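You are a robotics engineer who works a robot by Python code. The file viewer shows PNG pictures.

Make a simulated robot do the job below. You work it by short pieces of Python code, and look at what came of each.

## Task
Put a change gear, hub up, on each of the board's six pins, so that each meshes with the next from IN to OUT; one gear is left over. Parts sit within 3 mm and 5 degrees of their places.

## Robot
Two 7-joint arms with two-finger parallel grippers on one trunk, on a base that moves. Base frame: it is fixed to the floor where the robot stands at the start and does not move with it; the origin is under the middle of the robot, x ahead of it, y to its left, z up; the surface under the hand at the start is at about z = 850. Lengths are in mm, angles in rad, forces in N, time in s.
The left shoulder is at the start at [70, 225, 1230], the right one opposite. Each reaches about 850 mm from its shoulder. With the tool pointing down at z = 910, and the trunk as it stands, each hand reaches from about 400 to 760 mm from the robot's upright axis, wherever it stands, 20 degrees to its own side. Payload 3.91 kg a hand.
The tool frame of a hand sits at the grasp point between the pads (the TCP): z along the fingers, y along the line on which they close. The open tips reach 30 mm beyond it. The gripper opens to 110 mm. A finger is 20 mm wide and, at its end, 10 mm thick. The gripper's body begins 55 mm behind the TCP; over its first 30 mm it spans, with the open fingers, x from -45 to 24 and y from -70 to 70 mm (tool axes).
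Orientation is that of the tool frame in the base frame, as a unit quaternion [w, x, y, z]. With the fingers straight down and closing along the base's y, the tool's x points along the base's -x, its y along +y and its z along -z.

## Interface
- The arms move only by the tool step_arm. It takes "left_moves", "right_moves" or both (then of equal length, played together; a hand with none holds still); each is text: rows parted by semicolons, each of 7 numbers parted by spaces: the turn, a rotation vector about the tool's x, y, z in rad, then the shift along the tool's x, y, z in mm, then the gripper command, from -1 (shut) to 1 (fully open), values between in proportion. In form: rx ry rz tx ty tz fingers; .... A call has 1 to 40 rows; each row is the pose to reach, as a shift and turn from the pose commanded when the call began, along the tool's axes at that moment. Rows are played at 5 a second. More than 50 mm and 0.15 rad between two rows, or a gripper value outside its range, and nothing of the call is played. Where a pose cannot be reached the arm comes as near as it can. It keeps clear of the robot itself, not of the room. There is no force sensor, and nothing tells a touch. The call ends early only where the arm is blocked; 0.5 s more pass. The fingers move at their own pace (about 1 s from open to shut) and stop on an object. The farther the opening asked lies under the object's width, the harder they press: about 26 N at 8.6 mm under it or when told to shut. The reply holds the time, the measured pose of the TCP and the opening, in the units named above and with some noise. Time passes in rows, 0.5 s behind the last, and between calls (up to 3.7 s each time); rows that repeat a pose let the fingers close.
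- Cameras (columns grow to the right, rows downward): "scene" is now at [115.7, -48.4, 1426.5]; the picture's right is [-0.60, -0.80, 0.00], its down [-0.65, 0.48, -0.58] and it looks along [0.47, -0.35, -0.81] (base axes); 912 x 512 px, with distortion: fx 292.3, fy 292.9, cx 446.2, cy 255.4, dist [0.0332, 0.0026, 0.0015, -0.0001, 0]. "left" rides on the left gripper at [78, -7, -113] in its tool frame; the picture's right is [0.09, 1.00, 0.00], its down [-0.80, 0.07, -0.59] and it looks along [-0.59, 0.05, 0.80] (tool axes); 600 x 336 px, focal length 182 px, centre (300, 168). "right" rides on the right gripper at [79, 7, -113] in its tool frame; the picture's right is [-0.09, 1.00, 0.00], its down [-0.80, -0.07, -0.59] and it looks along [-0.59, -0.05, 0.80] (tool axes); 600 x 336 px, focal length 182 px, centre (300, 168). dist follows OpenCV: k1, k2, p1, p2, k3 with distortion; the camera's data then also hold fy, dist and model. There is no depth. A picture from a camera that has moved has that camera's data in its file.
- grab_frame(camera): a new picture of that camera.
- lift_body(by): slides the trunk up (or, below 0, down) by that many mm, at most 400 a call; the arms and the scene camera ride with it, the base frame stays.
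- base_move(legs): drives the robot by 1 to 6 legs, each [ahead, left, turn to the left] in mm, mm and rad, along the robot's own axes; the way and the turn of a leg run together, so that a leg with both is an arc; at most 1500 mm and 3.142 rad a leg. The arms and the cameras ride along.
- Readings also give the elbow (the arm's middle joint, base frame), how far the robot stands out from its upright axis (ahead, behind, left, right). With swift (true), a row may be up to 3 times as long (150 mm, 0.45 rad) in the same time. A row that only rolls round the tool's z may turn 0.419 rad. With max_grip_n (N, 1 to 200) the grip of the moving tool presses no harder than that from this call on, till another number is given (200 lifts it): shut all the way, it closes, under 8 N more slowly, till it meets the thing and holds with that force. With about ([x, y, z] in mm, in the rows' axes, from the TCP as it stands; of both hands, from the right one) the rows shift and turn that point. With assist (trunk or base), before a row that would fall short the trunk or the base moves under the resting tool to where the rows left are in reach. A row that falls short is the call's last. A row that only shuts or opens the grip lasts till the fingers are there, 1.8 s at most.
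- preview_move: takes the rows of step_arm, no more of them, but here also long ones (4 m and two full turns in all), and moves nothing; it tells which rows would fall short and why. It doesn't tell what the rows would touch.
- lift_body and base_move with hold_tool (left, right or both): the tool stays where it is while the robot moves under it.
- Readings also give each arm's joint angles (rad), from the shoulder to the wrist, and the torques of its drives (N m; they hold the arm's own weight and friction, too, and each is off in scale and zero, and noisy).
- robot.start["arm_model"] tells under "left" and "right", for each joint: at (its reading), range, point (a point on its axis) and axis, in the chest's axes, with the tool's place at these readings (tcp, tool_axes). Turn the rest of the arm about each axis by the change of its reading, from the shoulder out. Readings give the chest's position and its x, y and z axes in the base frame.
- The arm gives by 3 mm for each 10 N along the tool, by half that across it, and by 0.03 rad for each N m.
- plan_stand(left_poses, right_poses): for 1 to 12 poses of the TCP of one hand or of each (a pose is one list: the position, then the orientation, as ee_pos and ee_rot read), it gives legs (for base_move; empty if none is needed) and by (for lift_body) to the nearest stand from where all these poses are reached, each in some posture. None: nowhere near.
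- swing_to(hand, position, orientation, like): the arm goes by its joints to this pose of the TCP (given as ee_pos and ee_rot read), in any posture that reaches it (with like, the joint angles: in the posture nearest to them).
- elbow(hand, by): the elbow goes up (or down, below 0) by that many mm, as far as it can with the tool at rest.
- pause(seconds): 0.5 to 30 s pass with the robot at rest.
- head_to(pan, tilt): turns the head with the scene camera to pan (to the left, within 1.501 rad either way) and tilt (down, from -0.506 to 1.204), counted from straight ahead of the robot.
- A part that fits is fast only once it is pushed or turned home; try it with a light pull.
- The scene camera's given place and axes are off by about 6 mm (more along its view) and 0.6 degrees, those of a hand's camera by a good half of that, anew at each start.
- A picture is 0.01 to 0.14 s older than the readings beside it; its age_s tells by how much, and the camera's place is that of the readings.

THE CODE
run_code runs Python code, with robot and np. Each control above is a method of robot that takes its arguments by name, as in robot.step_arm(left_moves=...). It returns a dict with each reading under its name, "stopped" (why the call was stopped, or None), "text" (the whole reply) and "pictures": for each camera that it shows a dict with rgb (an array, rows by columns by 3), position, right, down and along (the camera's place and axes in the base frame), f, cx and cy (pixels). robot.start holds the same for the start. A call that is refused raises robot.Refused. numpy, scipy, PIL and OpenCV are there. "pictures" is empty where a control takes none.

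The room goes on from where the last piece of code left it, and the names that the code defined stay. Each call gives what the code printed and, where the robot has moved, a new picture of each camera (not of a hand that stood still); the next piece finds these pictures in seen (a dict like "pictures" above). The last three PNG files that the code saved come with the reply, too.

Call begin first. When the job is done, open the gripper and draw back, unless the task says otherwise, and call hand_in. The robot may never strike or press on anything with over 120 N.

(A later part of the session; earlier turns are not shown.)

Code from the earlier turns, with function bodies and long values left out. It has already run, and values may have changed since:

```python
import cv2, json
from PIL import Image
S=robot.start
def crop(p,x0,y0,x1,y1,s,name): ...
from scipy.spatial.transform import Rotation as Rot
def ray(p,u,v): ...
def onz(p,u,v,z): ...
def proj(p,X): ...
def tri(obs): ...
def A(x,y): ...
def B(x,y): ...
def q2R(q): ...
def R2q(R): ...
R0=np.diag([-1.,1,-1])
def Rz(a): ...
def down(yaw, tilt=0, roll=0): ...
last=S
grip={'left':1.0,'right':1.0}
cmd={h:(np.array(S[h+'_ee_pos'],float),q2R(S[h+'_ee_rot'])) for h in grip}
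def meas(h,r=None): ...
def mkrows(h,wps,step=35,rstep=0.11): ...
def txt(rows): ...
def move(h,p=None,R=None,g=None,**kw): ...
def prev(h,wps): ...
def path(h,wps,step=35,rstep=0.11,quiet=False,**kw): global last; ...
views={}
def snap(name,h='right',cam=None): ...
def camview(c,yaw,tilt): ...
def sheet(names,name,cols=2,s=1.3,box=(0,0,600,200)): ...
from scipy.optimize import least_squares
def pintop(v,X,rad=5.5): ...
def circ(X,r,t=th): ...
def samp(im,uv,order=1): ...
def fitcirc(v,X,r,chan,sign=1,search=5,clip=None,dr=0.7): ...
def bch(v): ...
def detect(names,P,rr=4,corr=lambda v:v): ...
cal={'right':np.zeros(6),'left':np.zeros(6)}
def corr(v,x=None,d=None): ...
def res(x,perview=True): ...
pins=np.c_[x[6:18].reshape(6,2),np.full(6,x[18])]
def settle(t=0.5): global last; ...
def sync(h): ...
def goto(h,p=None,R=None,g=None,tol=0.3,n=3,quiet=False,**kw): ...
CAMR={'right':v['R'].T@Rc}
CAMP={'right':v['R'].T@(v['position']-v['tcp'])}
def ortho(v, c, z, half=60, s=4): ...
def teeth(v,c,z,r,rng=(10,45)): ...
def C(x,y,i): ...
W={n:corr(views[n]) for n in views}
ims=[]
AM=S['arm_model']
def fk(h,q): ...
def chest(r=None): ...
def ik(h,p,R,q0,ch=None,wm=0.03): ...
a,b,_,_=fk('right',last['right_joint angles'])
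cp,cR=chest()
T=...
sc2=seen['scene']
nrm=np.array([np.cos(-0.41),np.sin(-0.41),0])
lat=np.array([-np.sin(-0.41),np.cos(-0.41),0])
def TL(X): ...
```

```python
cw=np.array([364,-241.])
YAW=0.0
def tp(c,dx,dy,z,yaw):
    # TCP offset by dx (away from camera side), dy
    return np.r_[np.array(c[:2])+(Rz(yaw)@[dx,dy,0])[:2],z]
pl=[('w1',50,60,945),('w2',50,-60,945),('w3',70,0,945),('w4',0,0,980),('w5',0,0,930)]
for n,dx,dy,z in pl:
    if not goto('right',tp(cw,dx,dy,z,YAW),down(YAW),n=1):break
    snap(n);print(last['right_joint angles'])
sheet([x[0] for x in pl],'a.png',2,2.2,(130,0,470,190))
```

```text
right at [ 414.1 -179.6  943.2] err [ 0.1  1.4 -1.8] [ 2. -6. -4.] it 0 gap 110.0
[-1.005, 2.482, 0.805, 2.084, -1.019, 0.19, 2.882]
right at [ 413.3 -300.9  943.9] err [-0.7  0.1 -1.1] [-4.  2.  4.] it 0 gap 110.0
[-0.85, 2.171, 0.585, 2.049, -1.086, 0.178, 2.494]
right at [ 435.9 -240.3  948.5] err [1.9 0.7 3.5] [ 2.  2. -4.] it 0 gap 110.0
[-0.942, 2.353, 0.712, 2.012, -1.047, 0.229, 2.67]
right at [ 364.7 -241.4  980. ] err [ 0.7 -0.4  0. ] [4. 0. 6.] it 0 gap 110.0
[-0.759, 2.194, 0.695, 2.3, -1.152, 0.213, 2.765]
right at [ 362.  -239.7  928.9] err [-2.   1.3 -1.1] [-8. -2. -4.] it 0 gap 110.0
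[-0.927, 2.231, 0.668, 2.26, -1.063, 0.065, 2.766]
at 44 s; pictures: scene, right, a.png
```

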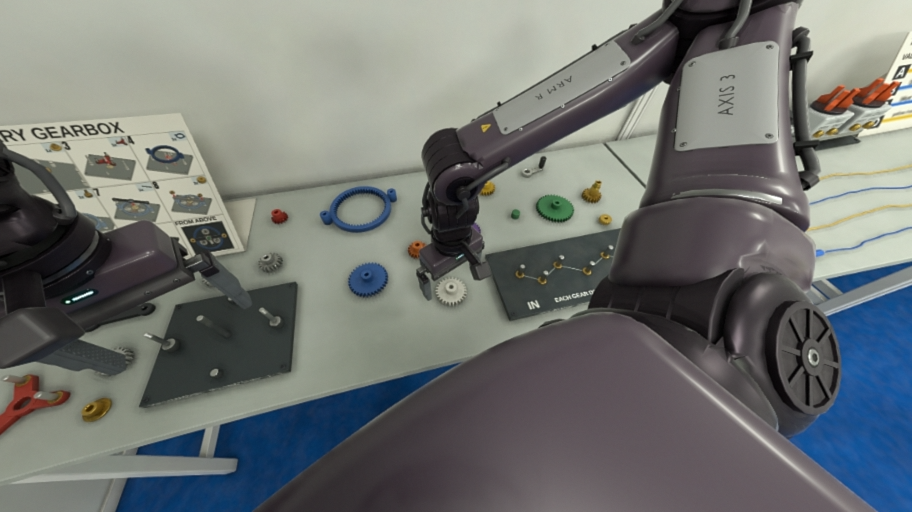

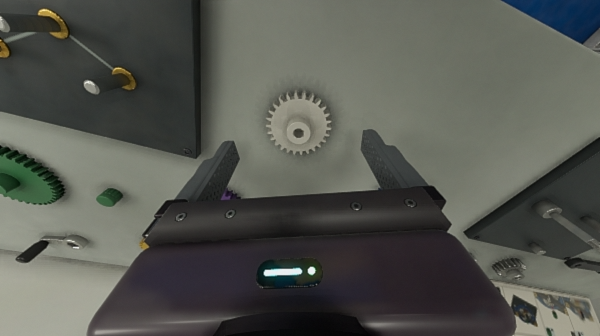

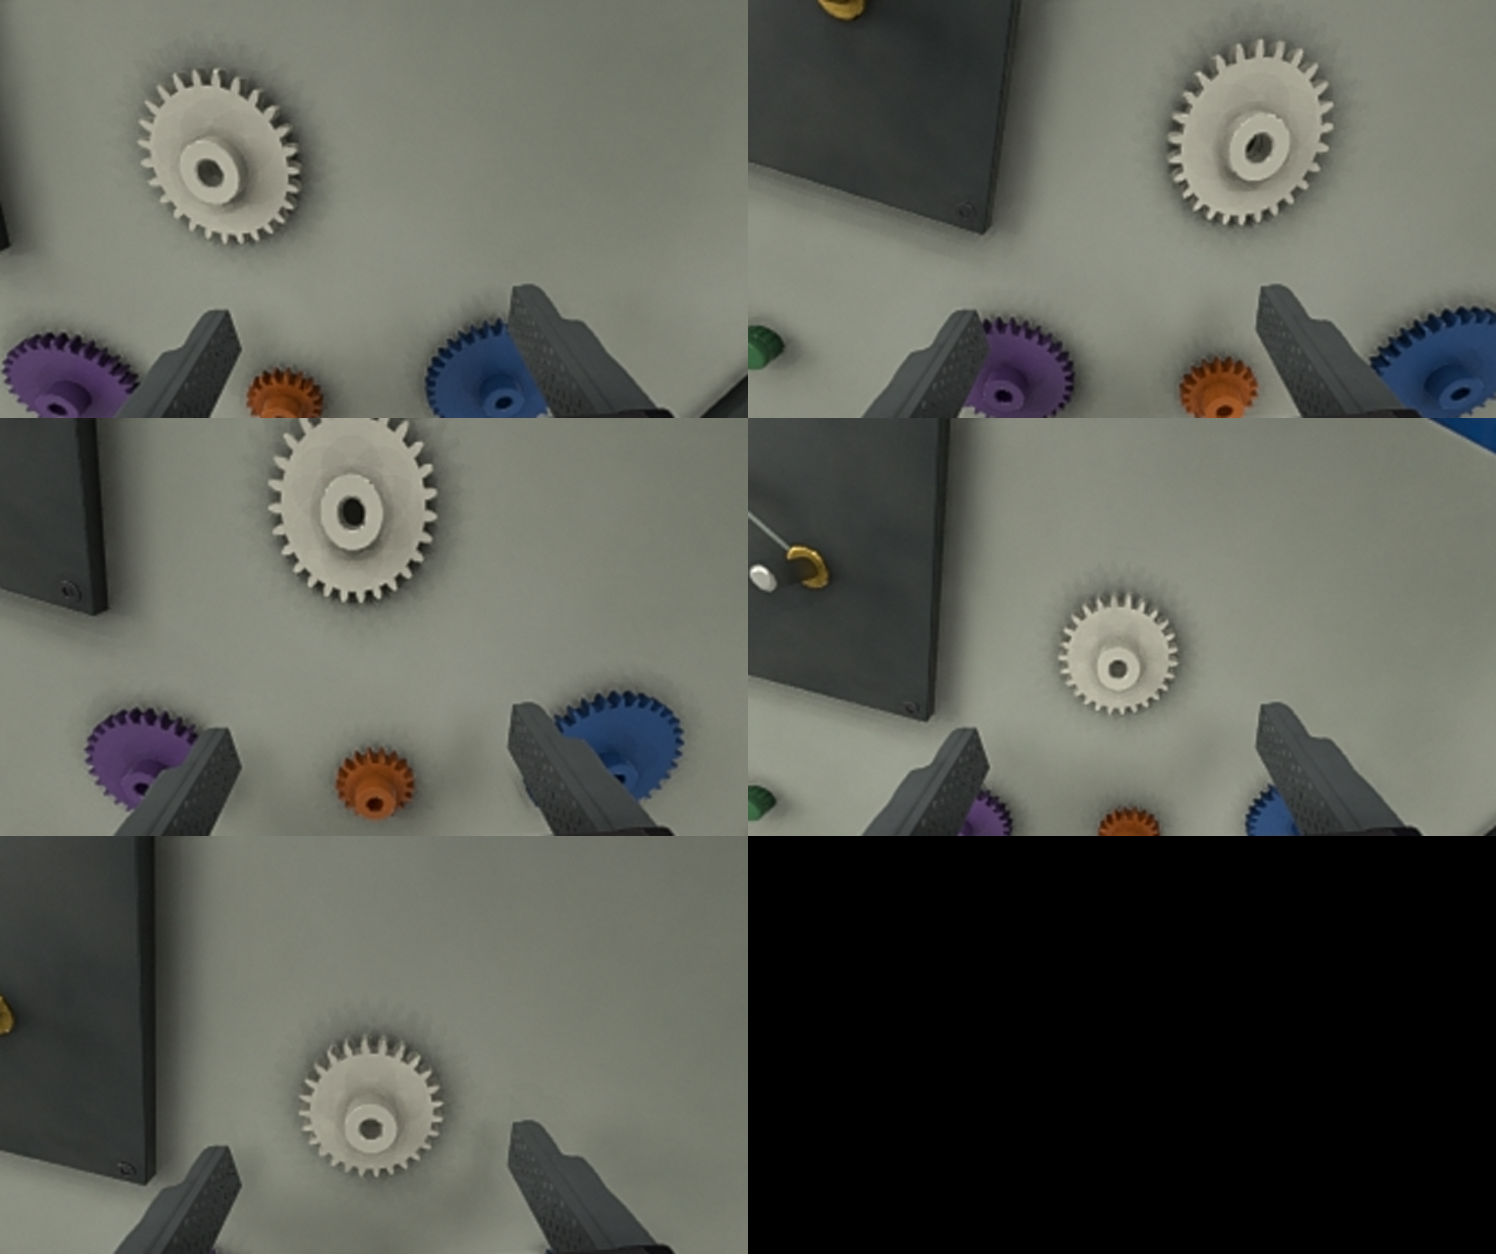

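```python
from scipy.optimize import minimize
MOD=2.5
NT=dict(white=26,red=14,blue=34,orange=18,green=38,yellow=22,purple=30)
def chan(v,g):
    im=v['rgb'].astype(float);R_,G_,B_=im[...,0],im[...,1],im[...,2]
    return dict(white=(R_+G_+B_)/3,red=R_-G_,blue=B_-R_,orange=R_-B_,green=G_-(R_+B_)/2,yellow=(R_+G_)/2-B_,purple=(R_+B_)/2-G_)[g]
def tooth_t(N,r,a,ph,blur=0.45):
    rp=MOD*N/2;p=2*np.pi/N
    d=np.abs((a-ph+p/2)%p-p/2)*r
    hw=np.clip(1.55-(r-rp)*0.33,0.3,1.9)
    sg=lambda x:1/(1+np.exp(-np.clip(x/blur*1.7,-30,30)))
    return np.maximum(sg(hw-d)*sg(rp+MOD*0.9-r),sg(rp-1.2*MOD-r))
def gearfit(v,g,c,z,ph=None,mask=None,frame=None,search=2.0,free_z=False):
    # frame: (origin,R) local frame, default world
    N=NT[g];rp=MOD*N/2;ch=chan(v,g)
    rr,aa=np.meshgrid(np.arange(rp-4,rp+3.6,0.5),np.linspace(0,2*np.pi,N*12,endpoint=False));rr=rr.ravel();aa=aa.ravel()
    if mask is not None:k=mask(aa);rr=rr[k];aa=aa[k]
    ir=np.unique(rr,return_inverse=True)[1];cnt=np.bincount(ir)
    def demean(x):return x-0.7*(np.bincount(ir,x)/cnt)[ir]-0.3*x.mean()
    def vals(cx,cy,cz):
        X=np.c_[cx+rr*np.cos(aa),cy+rr*np.sin(aa),np.full(len(rr),cz)]
        if frame is not None:X=X@frame[1].T+frame[0]
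        s=demean(samp(ch,proj(v,X)));return s/np.linalg.norm(s)
    def tm(p):
        t=demean(tooth_t(N,rr,aa,p));return t/np.linalg.norm(t)
    P=np.arange(12)/12*2*np.pi/N;TT=np.array([tm(p) for p in P]);best=(-1,)
    gs=np.arange(-search,search+.01,1.0)
    for dx in gs:
        for dy in gs:
            s=TT@vals(c[0]+dx,c[1]+dy,z)
            if s.max()>best[0]:best=(s.max(),c[0]+dx,c[1]+dy,P[s.argmax()]*rp)
    x0=np.array(best[1:]+((z,) if free_z else ()))
    o=minimize(lambda x:-vals(x[0],x[1],x[3] if free_z else z)@tm(x[2]/rp),x0,method='Nelder-Mead',options=dict(xatol=.01,fatol=1e-5,initial_simplex=np.vstack([x0,x0+.5*np.eye(len(x0))])))
    return np.array([o.x[0],o.x[1],o.x[3] if free_z else z]),(o.x[2]/rp)%(2*np.pi/N),-o.fun
W={n:corr(views[n]) for n in views}
ob1=[];ob2=[];ims=[]
for n in ['w1','w2','w3','w4','w5','g1']:
    v=W[n];c,ph,s=gearfit(v,'white',cw,862);ob1.append((v,*proj(v,c)[0]))
    hc,hs,_=fitcirc(v,np.r_[cw,878],5.4,chan(v,'white'),-1);ob2.append((v,*hc))
    print(n,c,np.degrees(ph),s,onz(v,*hc,878),hs, gearfit(v,'white',c,862,free_z=True,search=0)[0])
    ims.append(ortho(v,c,862,40,6))
for ob in (ob1,ob2):
    X=tri(ob);print(X,[np.round(proj(o[0],X)[0]-o[1:],2) for o in ob])
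Image.fromarray(np.vstack([np.hstack(ims[:3]),np.hstack(ims[3:])])).save('a.png')
```

```text
w1 [ 362.43 -241.2   862.  ] 12.760128928601253 0.8454832626780712 [ 362.13 -240.54  878.  ] 72.98985115676402 [ 362.47 -241.3   861.74]
w2 [ 363.07 -240.76  862.  ] 12.784370618787351 0.9269106685280866 [ 362.74 -241.06  878.  ] 72.18239452190419 [ 363.07 -240.76  861.99]
w3 [ 362.45 -241.21  862.  ] 12.734857154625134 0.8032575104572981 [ 362.37 -241.47  878.  ] 74.90203284990004 [ 362.51 -241.29  860.2 ]
w4 [ 361.99 -239.52  862.  ] 12.819057170964856 0.8965596153507506 [ 361.25 -239.53  878.  ] 84.27104554315474 [ 362.03 -239.53  861.85]
w5 [ 364.07 -241.27  862.  ] 13.029734670584025 0.8633705329696801 [ 363.35 -241.14  878.  ] 68.01558258770608 [ 363.15 -241.16  864.06]
g1 [ 363.33 -241.05  862.  ] 12.913903028583066 0.9116345711262155 [ 363.02 -241.17  878.  ] 81.62723023972309 [ 363.31 -241.04  860.52]
[ 362.74 -240.81  862.79] [array([0.24, 0.46]), array([ 0.2 , -0.28]), array([0.45, 0.37]), array([-0.95,  0.88]), array([ 0.3 , -0.89]), array([-0.07, -0.63])]
[ 362.59 -240.85  877.38] [array([0.06, 0.45]), array([ 0.07, -0.34]), array([0.79, 0.2 ]), array([-0.98,  0.98]), array([ 0.22, -0.98]), array([ 0.08, -0.56])]
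at 44 s; pictures: a.png
```

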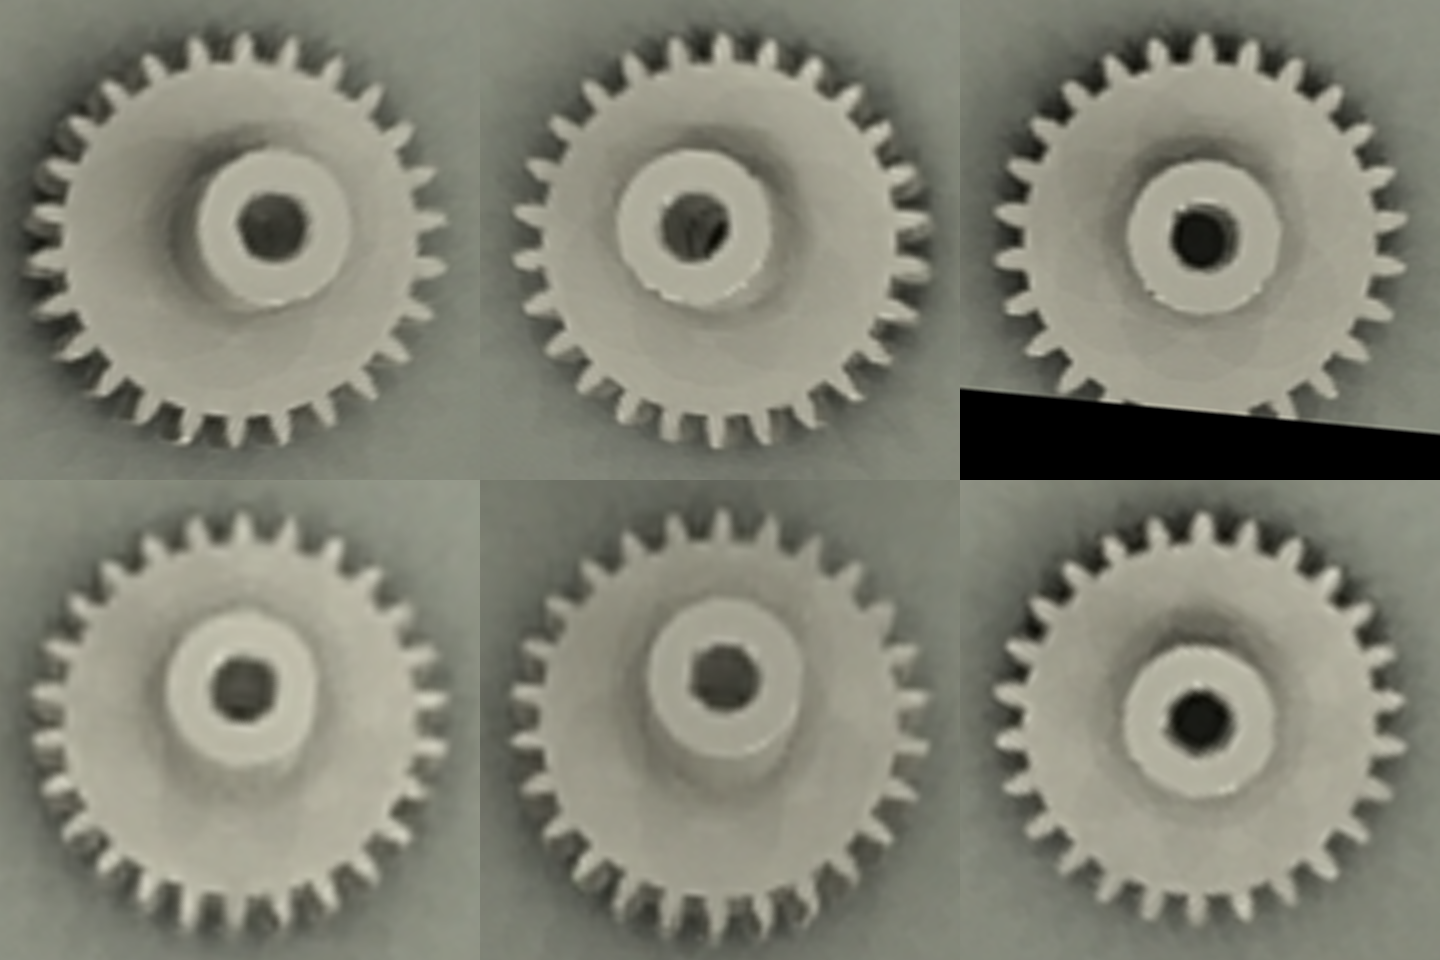

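```python
def gcmd(gap):return gap/55-1
def toolcam(v):
    # the picture with the calibrated camera in tool frame
    h=v['hand'];x=cal[h];Rc=Rot.from_rotvec(x[3:6]/1000).as_matrix()@CAMR[h]
    w=dict(v);w['position']=CAMP[h]+x[:3];w['right'],w['down'],w['along']=Rc.T;return w
# better CAMR from many views
Rs=[];Ps=[]
for n in ['tmp','g1','g2','g3','w1','w2','w3','w4','w5']:
    v=views[n];Rs.append(v['R'].T@np.c_[v['right'],v['down'],v['along']]);Ps.append(v['R'].T@(v['position']-v['tcp']))
CAMR['right']=Rot.from_matrix(Rs).mean().as_matrix();CAMP['right']=np.mean(Ps,0);print(CAMR['right']*1000,CAMP,np.std(Ps,0))
def fingers_overlay(v,gap,name,box=(200,90,400,200),s=7):
    w=toolcam(v);im=cv2.resize(v['rgb'][box[1]:box[3],box[0]:box[2]],None,fx=s,fy=s,interpolation=cv2.INTER_CUBIC)
    for sg in(-1,1):
        P=np.array([[10,sg*gap/2,0],[10,sg*gap/2,30],[-10,sg*gap/2,30],[-10,sg*gap/2,0],[-10,sg*gap/2,30],[10,sg*gap/2,30],[10,sg*(gap/2+10),30],[10,sg*(gap/2+10),10]])
        uv=((proj(w,P)-box[:2]+.5)*s-.5).astype(np.int32);cv2.polylines(im,[uv],False,(255,0,0),1)
    Image.fromarray(im).save(name)
fingers_overlay(views['w5'],110,'a.png')
move('right',g=gcmd(40));sync('right');settle(1);print(last['right_finger_gap'])
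fingers_overlay(snap('w6'),last['right_finger_gap'],'b.png')
```

```text
[[ -88.17 -801.1  -592.01]
 [ 996.11  -70.62  -52.8 ]
 [   0.49 -594.36  804.2 ]] {'right': array([  78.18,    7.58, -112.3 ])} [1.28 1.06 1.18]
right at [ 362.5 -240.8  929.9] err [ 0.5 -1.1  1. ] rot err [4.01 4.   1.99] gap 40.4
40.4
at 46 s; pictures: scene, right, a.png, b.png
```

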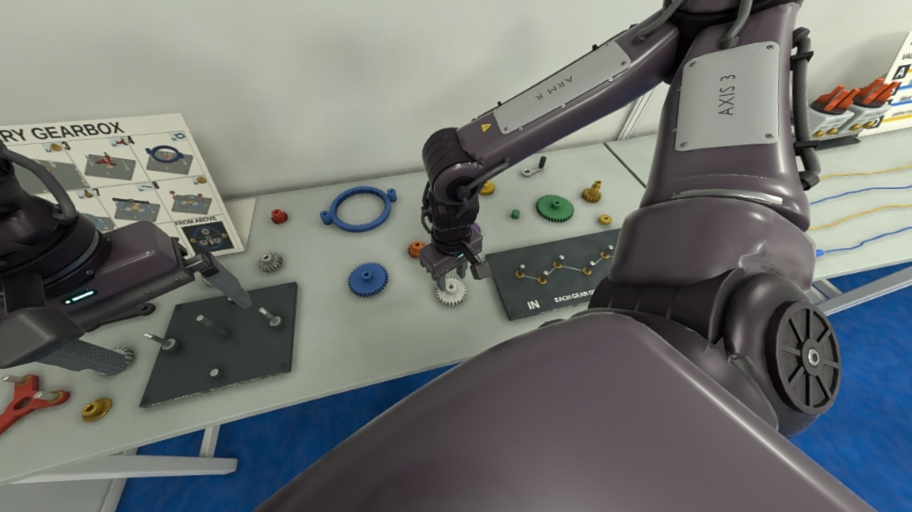

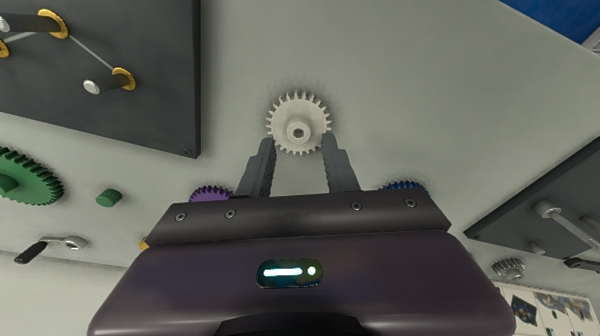

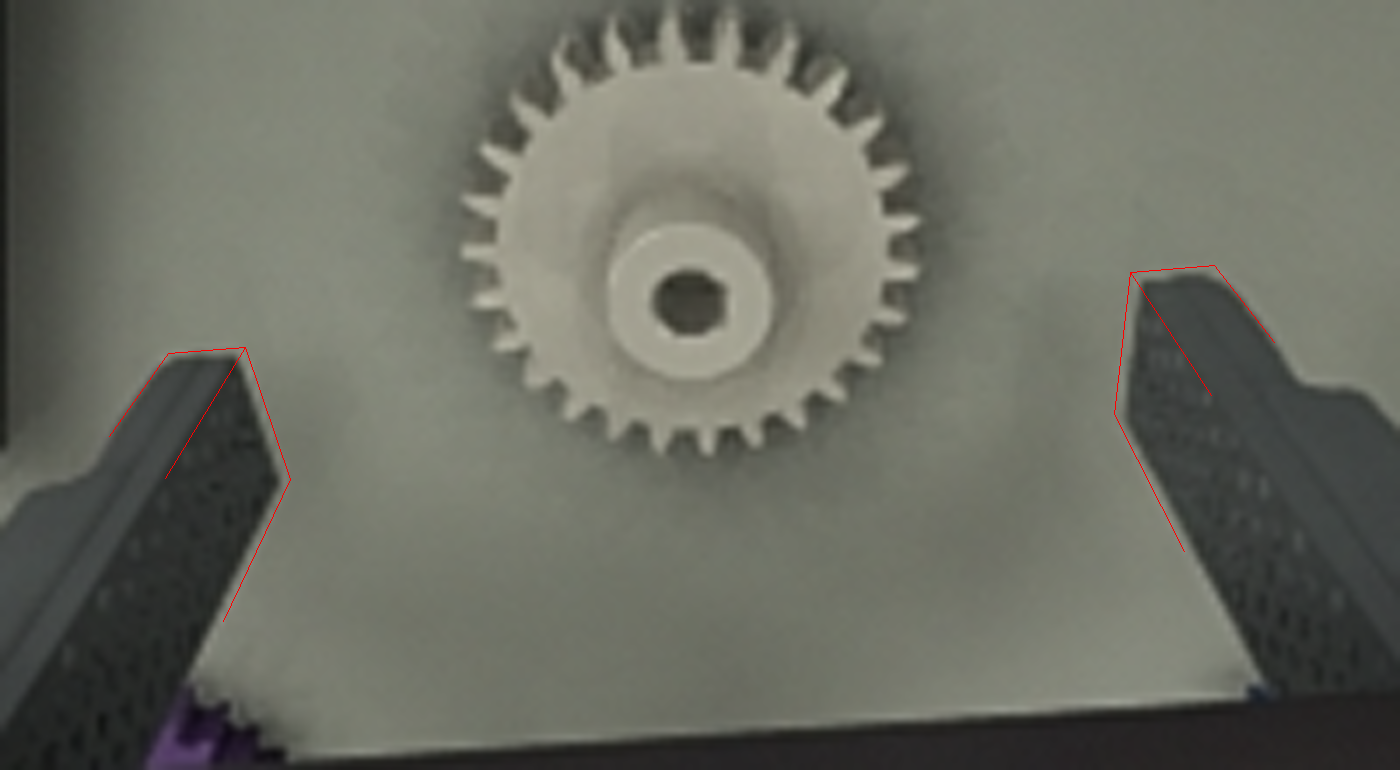

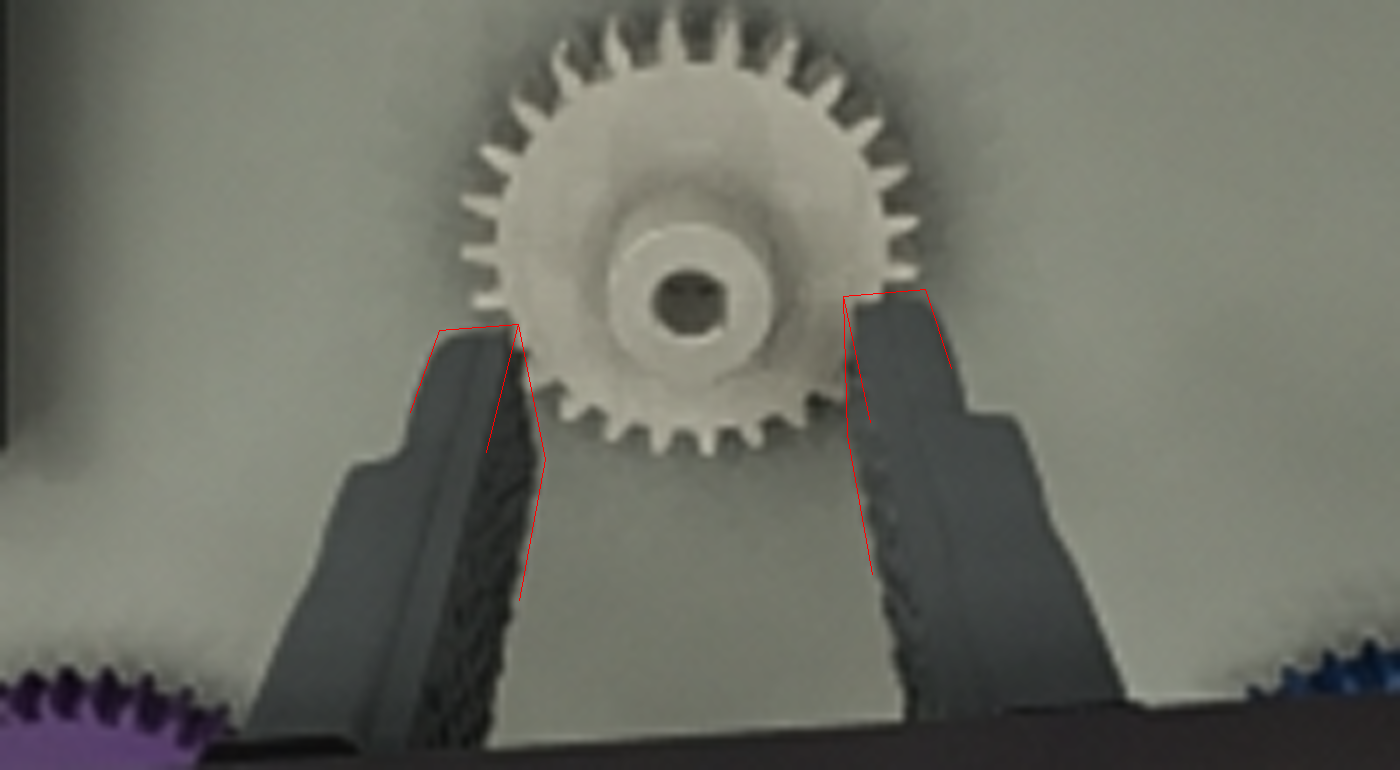

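```python
for n in ['w5','w6']:
    v=views[n];print(n,v['tcp'],v['position'],v['along']*1000,v['right']*1000)
for i in range(4):
    r=robot.step_arm(right_moves='0 0 0 0 0 0 %f'%grip['right']);last=r
    v=snap('t');w=toolcam(v)
    c,ph,s=gearfit(w,'white',[0,0],-67,frame=(np.zeros(3),R0))
    print(r['right_ee_pos'],r['right_ee_rot'],v['position'],v['along']*1000,r['right_joint angles'],c,np.degrees(ph))
```

```text
w5 [ 362.  -239.7  928.9] [ 285.  -231.9 1042.9] [ 593.3  -61.4 -802.6] [ 89.4 996.  -10.1]
w6 [ 362.5 -240.9  929.8] [ 285.7 -231.7 1040.6] [ 591.4  -59.  -804.3] [ 91.4 995.8  -5.8]
[362.5, -240.9, 929.8] [-0.001, 0.002, 1.0, -0.002] [ 285.7 -231.7 1040.6] [ 591.4  -58.9 -804.3] [-0.925, 2.229, 0.668, 2.257, -1.063, 0.07, 2.761] [ -0.12   0.12 -67.  ] 12.97629333898052
[362.5, -240.9, 929.8] [-0.001, 0.002, 1.0, -0.002] [ 285.7 -231.7 1040.6] [ 591.4  -59.  -804.3] [-0.925, 2.229, 0.668, 2.257, -1.063, 0.07, 2.761] [ -0.13   0.13 -67.  ] 12.984735927684577
[362.5, -240.9, 929.8] [-0.001, 0.002, 1.0, -0.002] [ 285.7 -231.7 1040.6] [ 591.4  -58.9 -804.3] [-0.925, 2.229, 0.668, 2.257, -1.063, 0.07, 2.761] [ -0.13   0.11 -67.  ] 12.975947786755086
[362.5, -240.9, 929.8] [-0.001, 0.002, 1.0, -0.002] [ 285.7 -231.7 1040.6] [ 591.4  -58.9 -804.3] [-0.925, 2.229, 0.668, 2.257, -1.063, 0.07, 2.761] [ -0.12   0.13 -67.  ] 12.98031924008914
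at 47 s; pictures: scene
```

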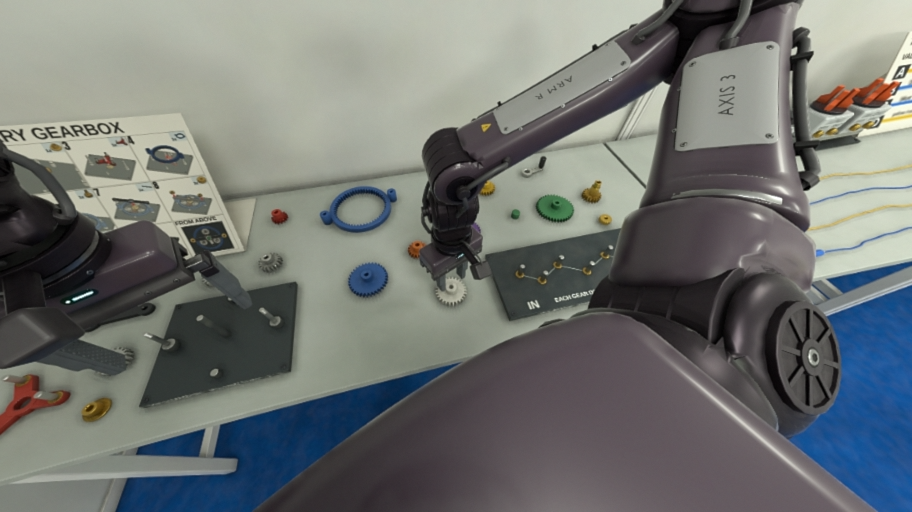

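```python
def upd(h,a):
    p,R=meas(h);p0,Ra=cmd[h]
    cmd[h]=(p0+a*(p-p0),Rot.from_rotvec(a*Rot.from_matrix(R@Ra.T).as_rotvec()).as_matrix()@Ra)
def go(p=None,R=None,g=None,a=0.25,h='right',wait=0.5,**kw):
    r=move(h,p,R,g,**kw)
    if wait:settle(wait)
    if not r['bad'] and a:upd(h,a)
    return not r['bad']
def rel(d=(0,0,0),dyaw=0,**kw):
    # d in "hand-level" axes (x away from camera, y left, z up)
    h=kw.get('h','right');p,R=cmd[h];kw.setdefault('a',0)
    return go(p+R@R0@np.array(d,float),Rz(dyaw)@R,**kw)
HF=(np.zeros(3),R0)   # hand-level frame
def fingmask(N,rp):
    return lambda a:np.ones(len(a),bool)
def ingear(g,c=(0,0),z=-33,free_z=True,search=2,mask=None,v=None,h='right'):
    v=v or snap('t',h);w=toolcam(v)
    return gearfit(w,g,c,z,frame=HF,free_z=free_z,search=search,mask=mask)
def handortho(v,z,half=60,s=5,c=(0,0)):
    w=toolcam(v)
    for k in ['position','right','down','along']:w[k]=R0@w[k]
    return ortho(w,c,z,half,s)
cmd['right']=(np.array([362.5,-240.6,929.2]),Rot.from_rotvec([-0.002,0,0]).as_matrix()@down(0))
print(ingear('white',z=-67))
go([362.5,-240.6,908],down(0))
c,ph,s=ingear('white',z=-46);print(c,np.degrees(ph),s)
Image.fromarray(handortho(views['t'],c[2],60,7)).save('a.png')
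```

```text
(array([ -0.36,   0.16, -66.45]), np.float64(0.22642557161563592), np.float64(0.7078086568741254))
right at [ 362.5 -240.3  906.8] err [ 0.   0.3 -1.2] rot err [-4.  2. -4.] gap 40.4
[ -1.39   0.21 -44.33] 12.952093479561764 0.5378689733842595
at 49 s; pictures: scene, right, a.png
```

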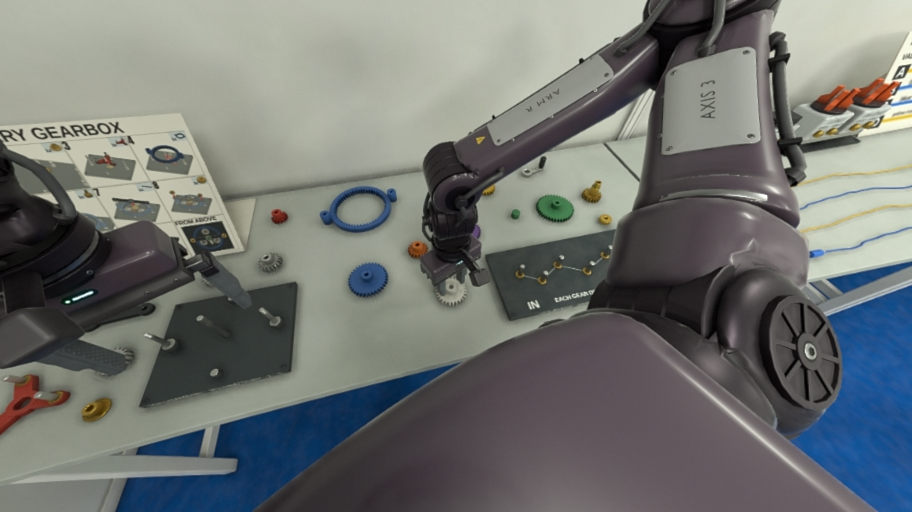

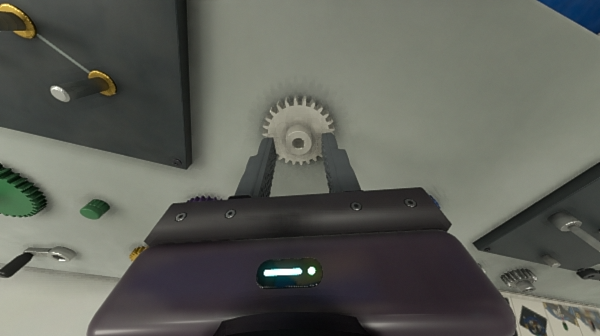

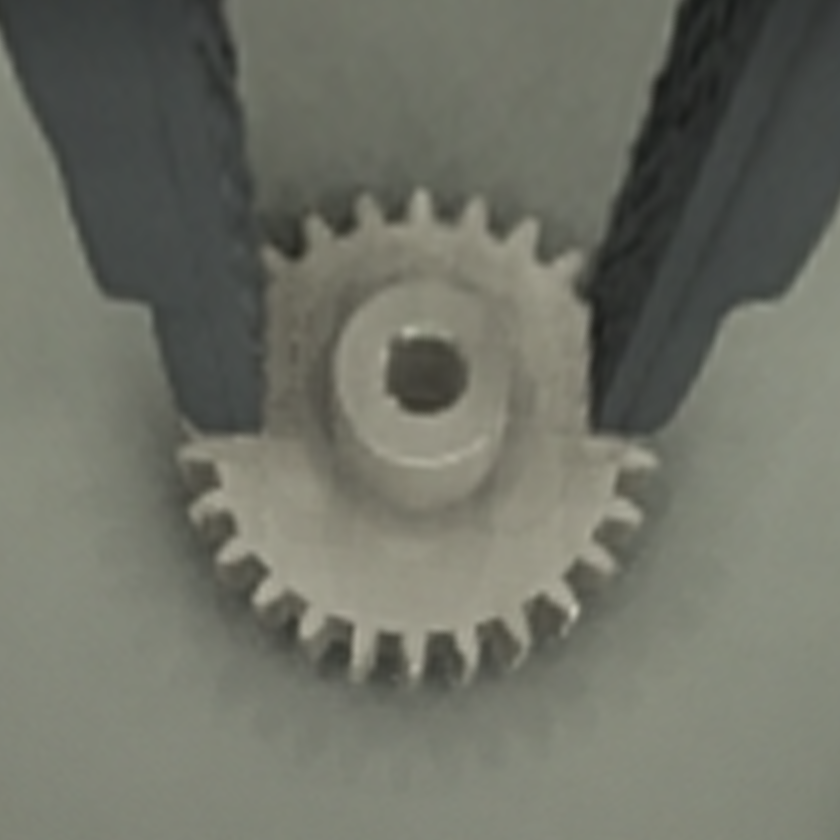

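```python
def fmask(v,gap):
    w=toolcam(v);m=np.zeros(v['rgb'].shape[:2],np.uint8)
    for sg in(-1,1):
        for (z0,z1,t) in [(-55,31,11),(-55,12,18),(-55,-15,24)]:
            P=np.array([[x,sg*(gap/2+y),z] for x in(-11,11) for y in(-0.5,t) for z in(z0,z1)])
            cv2.fillConvexPoly(m,cv2.convexHull(np.round(proj(w,P)).astype(np.int32)),1)
    m[186:]=1;m[:2]=1
    return m
def gearfit(v,g,c,z,mask=None,frame=None,search=2.0,free_z=False,hub=True,amask=None):
    N=NT[g];rp=MOD*N/2;ch=chan(v,g)
    rr,aa=np.meshgrid(np.arange(rp-4,rp+3.6,0.5),np.linspace(0,2*np.pi,N*12,endpoint=False));rr=rr.ravel();aa=aa.ravel()
    def F(X):return X if frame is None else X@frame[1].T+frame[0]
    def pts(cx,cy,cz):return proj(v,F(np.c_[cx+rr*np.cos(aa),cy+rr*np.sin(aa),np.full(len(rr),cz)]))
    m=np.zeros(ch.shape,np.uint8) if mask is None else mask.copy()
    if hub:
        P=np.vstack([circ([c[0],c[1],z+16],12.5),circ([c[0],c[1],z],12)])
        cv2.fillConvexPoly(m,cv2.convexHull(np.round(proj(v,F(P))).astype(np.int32)),1)
    k=samp(m.astype(float),pts(c[0],c[1],z))<0.01
    if amask is not None:k&=amask(aa)
    rr=rr[k];aa=aa[k]
    ir=np.unique(rr,return_inverse=True)[1];cnt=np.bincount(ir)
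    def demean(x):return x-0.7*(np.bincount(ir,x)/cnt)[ir]-0.3*x.mean()
    def vals(cx,cy,cz):
        s=demean(samp(ch,pts(cx,cy,cz)));return s/np.linalg.norm(s)
    def tm(p):
        t=demean(tooth_t(N,rr,aa,p));return t/np.linalg.norm(t)
    P=np.arange(12)/12*2*np.pi/N;TT=np.array([tm(p) for p in P]);best=(-1,)
    gs=np.arange(-search,search+.01,1.0)
    for dx in gs:
        for dy in gs:
            s=TT@vals(c[0]+dx,c[1]+dy,z)
            if s.max()>best[0]:best=(s.max(),c[0]+dx,c[1]+dy,P[s.argmax()]*rp)
    x0=np.array(best[1:]+((z,) if free_z else ()))
    o=minimize(lambda x:-vals(x[0],x[1],x[3] if free_z else z)@tm(x[2]/rp),x0,method='Nelder-Mead',options=dict(xatol=.01,fatol=1e-5,initial_simplex=np.vstack([x0,x0+.5*np.eye(len(x0))])))
    return np.array([o.x[0],o.x[1],o.x[3] if free_z else z]),(o.x[2]/rp)%(2*np.pi/N),-o.fun
def handcam(v):
    w=toolcam(v)
    for k in ['position','right','down','along']:w[k]=R0@w[k]
    return w
def ingear(g,c=(0,0),z=-33,free_z=True,search=2,v=None,h='right',gap=None):
    v=v or snap('t',h);w=handcam(v)
    c,ph,s=gearfit(w,g,c,z,free_z=free_z,search=search,mask=fmask(v,gap or last[h+'_finger_gap']))
    hc,hs,_=fitcirc(w,c+[0,0,15.5],5.4,chan(w,g),-1,search=3)
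    hole=onz(w,*hc,c[2]+15.5)
    print(g,'in hand frame',c,'phase %.2f'%np.degrees(ph),'score %.2f'%s,'hole',hole,'px',hc)
    return c,ph,hole
ingear('white',z=-45,v=views['t']);ingear('white',z=-66,v=views['w6']);ingear('white',z=-66,v=views['w5'],gap=110)
rel([-0.5,0.2,-11.5]);ingear('white')
go(g=-1,a=0);settle(0.5);print(last['right_finger_gap'])
ingear('white');views['wg']=views['t']
Image.fromarray(handortho(views['t'],-33,60,7)).save('a.png')
```

```text
white in hand frame [ -0.96   0.16 -45.27] phase 12.98 score 0.86 hole [ -1.48   0.03 -29.77] px [297.74 142.76]
white in hand frame [ -0.29   0.14 -66.52] phase 12.98 score 0.86 hole [ -0.93   0.2  -51.02] px [298.11 132.85]
white in hand frame [ -0.28   0.16 -66.81] phase 12.99 score 0.87 hole [ -0.83   0.12 -51.31] px [298.04 132.82]
right at [ 361.9 -241.7  897.1] err [-0.17 -1.36  0.87] rot err [-3.   1.5 -3. ] gap 40.4
white in hand frame [ -0.18   0.68 -34.05] phase 13.03 score 0.85 hole [ -0.67   0.64 -18.55] px [298.47 149.94]
right at [ 362.3 -241.8  897.4] err [ 0.23 -1.46  1.17] rot err [-3.   3.5 -3. ] gap 22.9
22.9
white in hand frame [ -0.29  -0.07 -34.31] phase 12.87 score 0.86 hole [ -0.8   -0.19 -18.81] px [297.47 149.74]
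at 52 s; pictures: scene, right, a.png
```

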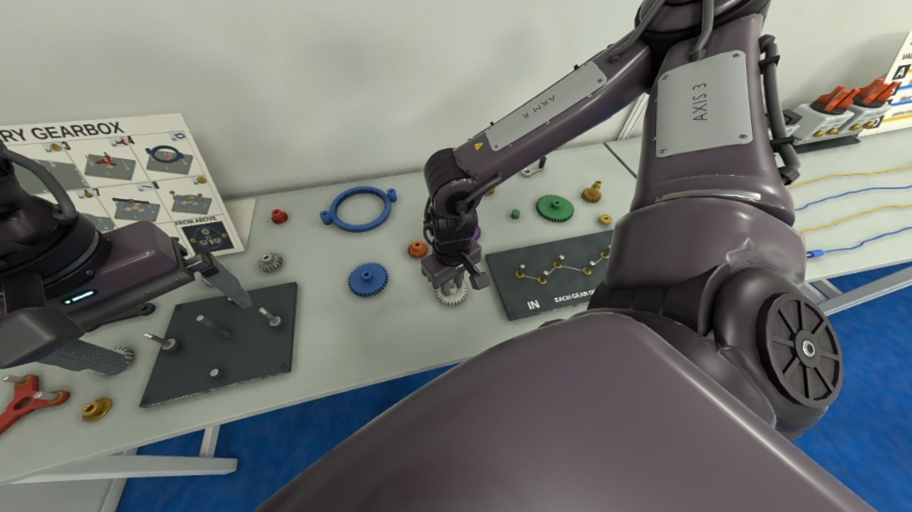

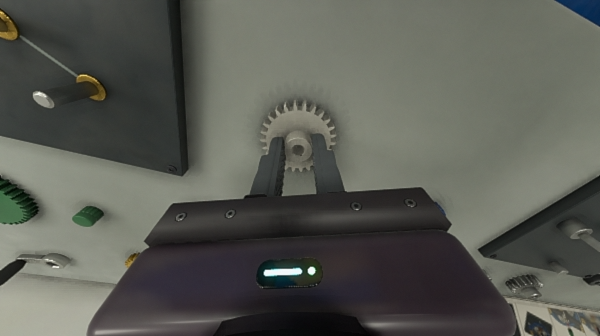

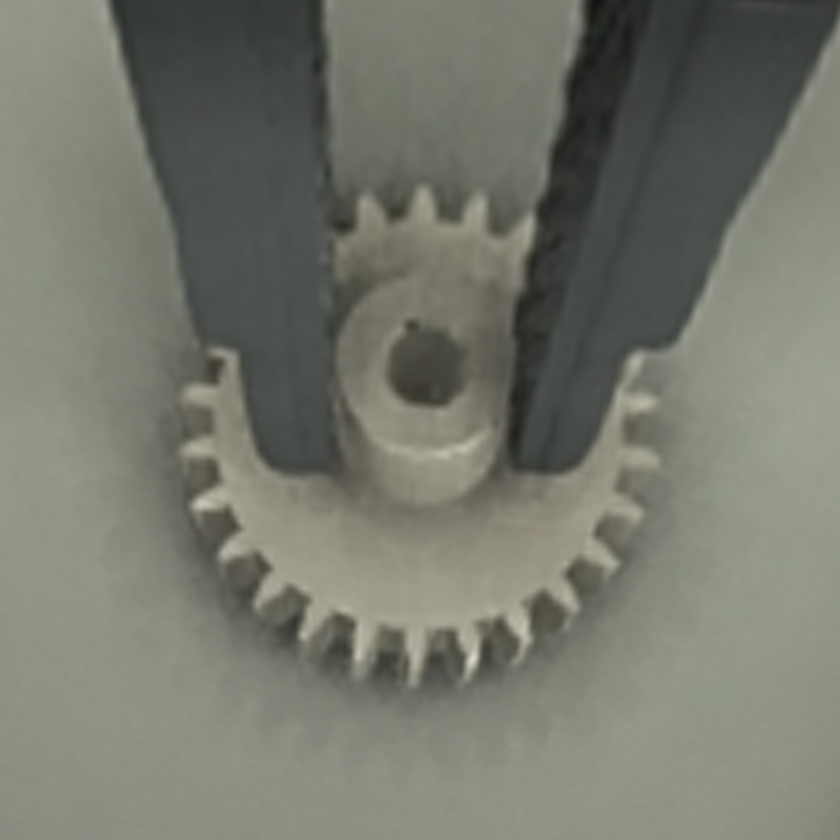

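```python
rel([0,0,25],step=15);ingear('white')
go(cmd['right'][0]+[0,0,45])
go([pins[0,0]+45,pins[0,1],962],down(0));snap('h0')
go([pins[0,0],pins[0,1],956],down(0));snap('h1')
gi=ingear('white',v=views['h1'])
sheet(['h0','h1'],'a.png',1,2.5)
```

```text
right at [ 361.5 -241.5  923.2] err [-0.58 -1.19  1.97] rot err [-3.   1.5 -1. ] gap 22.9
white in hand frame [ -0.32  -0.13 -34.34] phase 12.88 score 0.73 hole [ -0.83  -0.25 -18.84] px [297.4  149.69]
right at [ 362.6 -239.3  968.1] err [0.52 1.01 1.87] rot err [-3.   3.5 -3. ] gap 22.9
right at [ 348.7 -390.1  963.5] err [1.49 0.72 1.5 ] rot err [ 2. -4. -2.] gap 0.0
right at [ 302.1 -389.9  958.1] err [-0.11  0.92  2.1 ] rot err [ 0. -4.  0.] gap 0.0
white in hand frame [ -4.11  -0.25 -34.79] phase 12.65 score 0.12 hole [ -1.16  -0.89 -19.29] px [296.62 149.15]
at 58 s; pictures: scene, right, a.png
```

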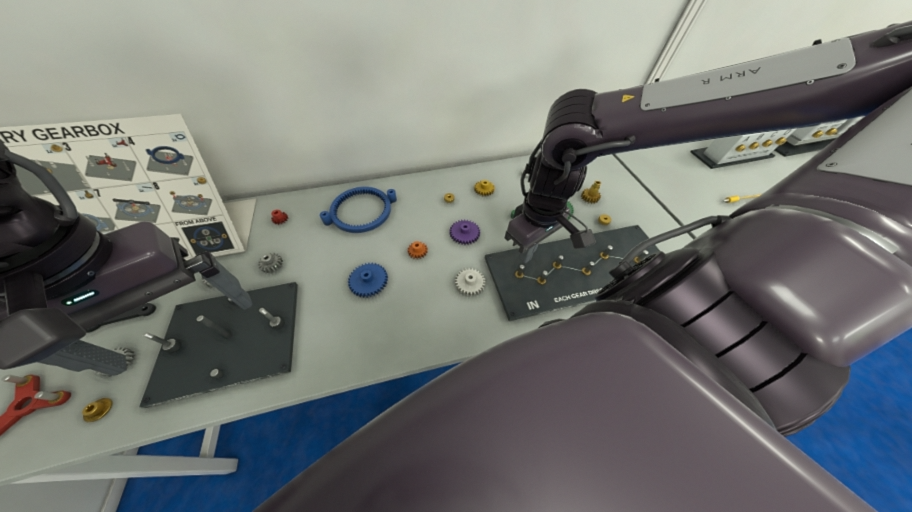

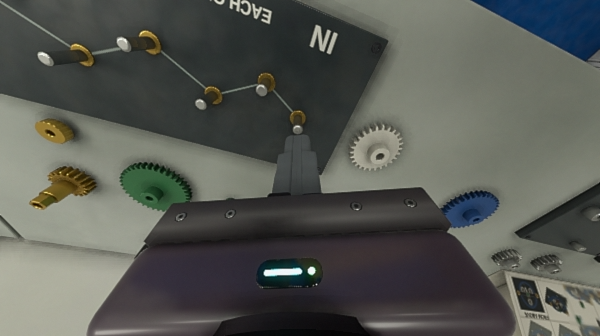

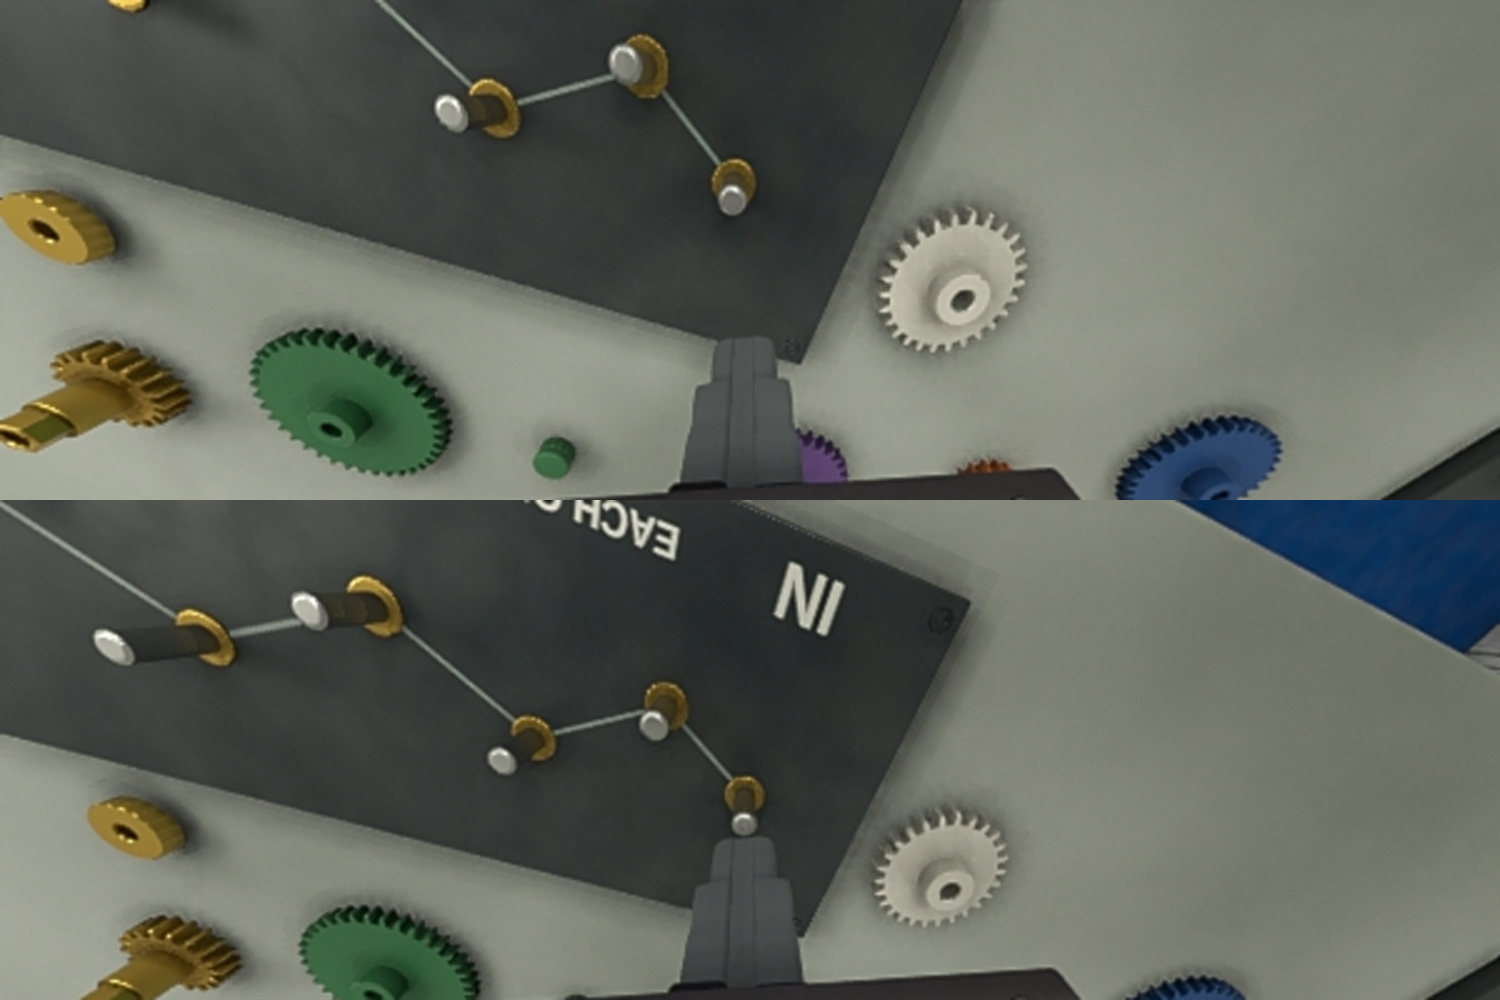

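```python
print(last['text'])
for n,uv in [('h0',(953/2.5,280/2.5)),('h1',(941/2.5,368/2.5))]:
    v=corr(views[n]);c=onz(v,*uv,862);print(gearfit(v,'white',c,862,free_z=True))
a=S['pictures']['scene']['rgb'];b=seen['scene']['rgb']
Image.fromarray(np.vstack([cv2.resize(x[160:330,250:660],None,fx=3.4,fy=3.4,interpolation=cv2.INTER_CUBIC) for x in (sc2['rgb'],b)])).save('a.png')
```

```text
time_s: 57.8
left_ee_pos: [388.9, 112.6, 1137.1]
left_ee_rot: [-0.001, 0.0, 1.0, 0.0]
left_finger_gap: 110.0
left_joint angles: [2.946, 0.253, -2.56, 2.152, -0.524, 0.892, -3.012]
left_joint torques: [4.98, 0.47, 1.83, -7.46, 0.09, 0.08, -0.23]
left_elbow: [143.7, 288.9, 1517.1]
right_ee_pos: [302.2, -390.0, 958.2]
right_ee_rot: [0.002, 0.0, 1.0, 0.0]
right_finger_gap: 0.0
right_joint angles: [0.211, 1.974, -0.475, 2.314, -1.124, 0.126, 2.206]
right_joint torques: [5.8, 10.1, 6.36, -1.01, -0.09, -0.07, 0.12]
right_elbow: [66.5, -504.9, 1343.7]
trunk travel left (down, up): [-725.0, 215.0]
robot x, y, heading: [-0.1, 2.0, -0.001]
stands out: [435.0, 265.0, 358.0, 584.0]
chest position: [2.8, -1.8, 1230.7]
chest axes: [[1.0, 0.0, -0.0022], [0.0, 1.0, 0.0013], [0.0022, -0.0013, 1.0]]
head pan, tilt: [-0.639, 0.942]
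(array([ 357.15, -291.08,  861.25]), np.float64(0.1188415423634971), np.float64(0.8958124702673909))
(array([ 354.93, -288.44,  862.45]), np.float64(0.23607578623124745), np.float64(0.311671112434519))
at 58 s; pictures: a.png
```

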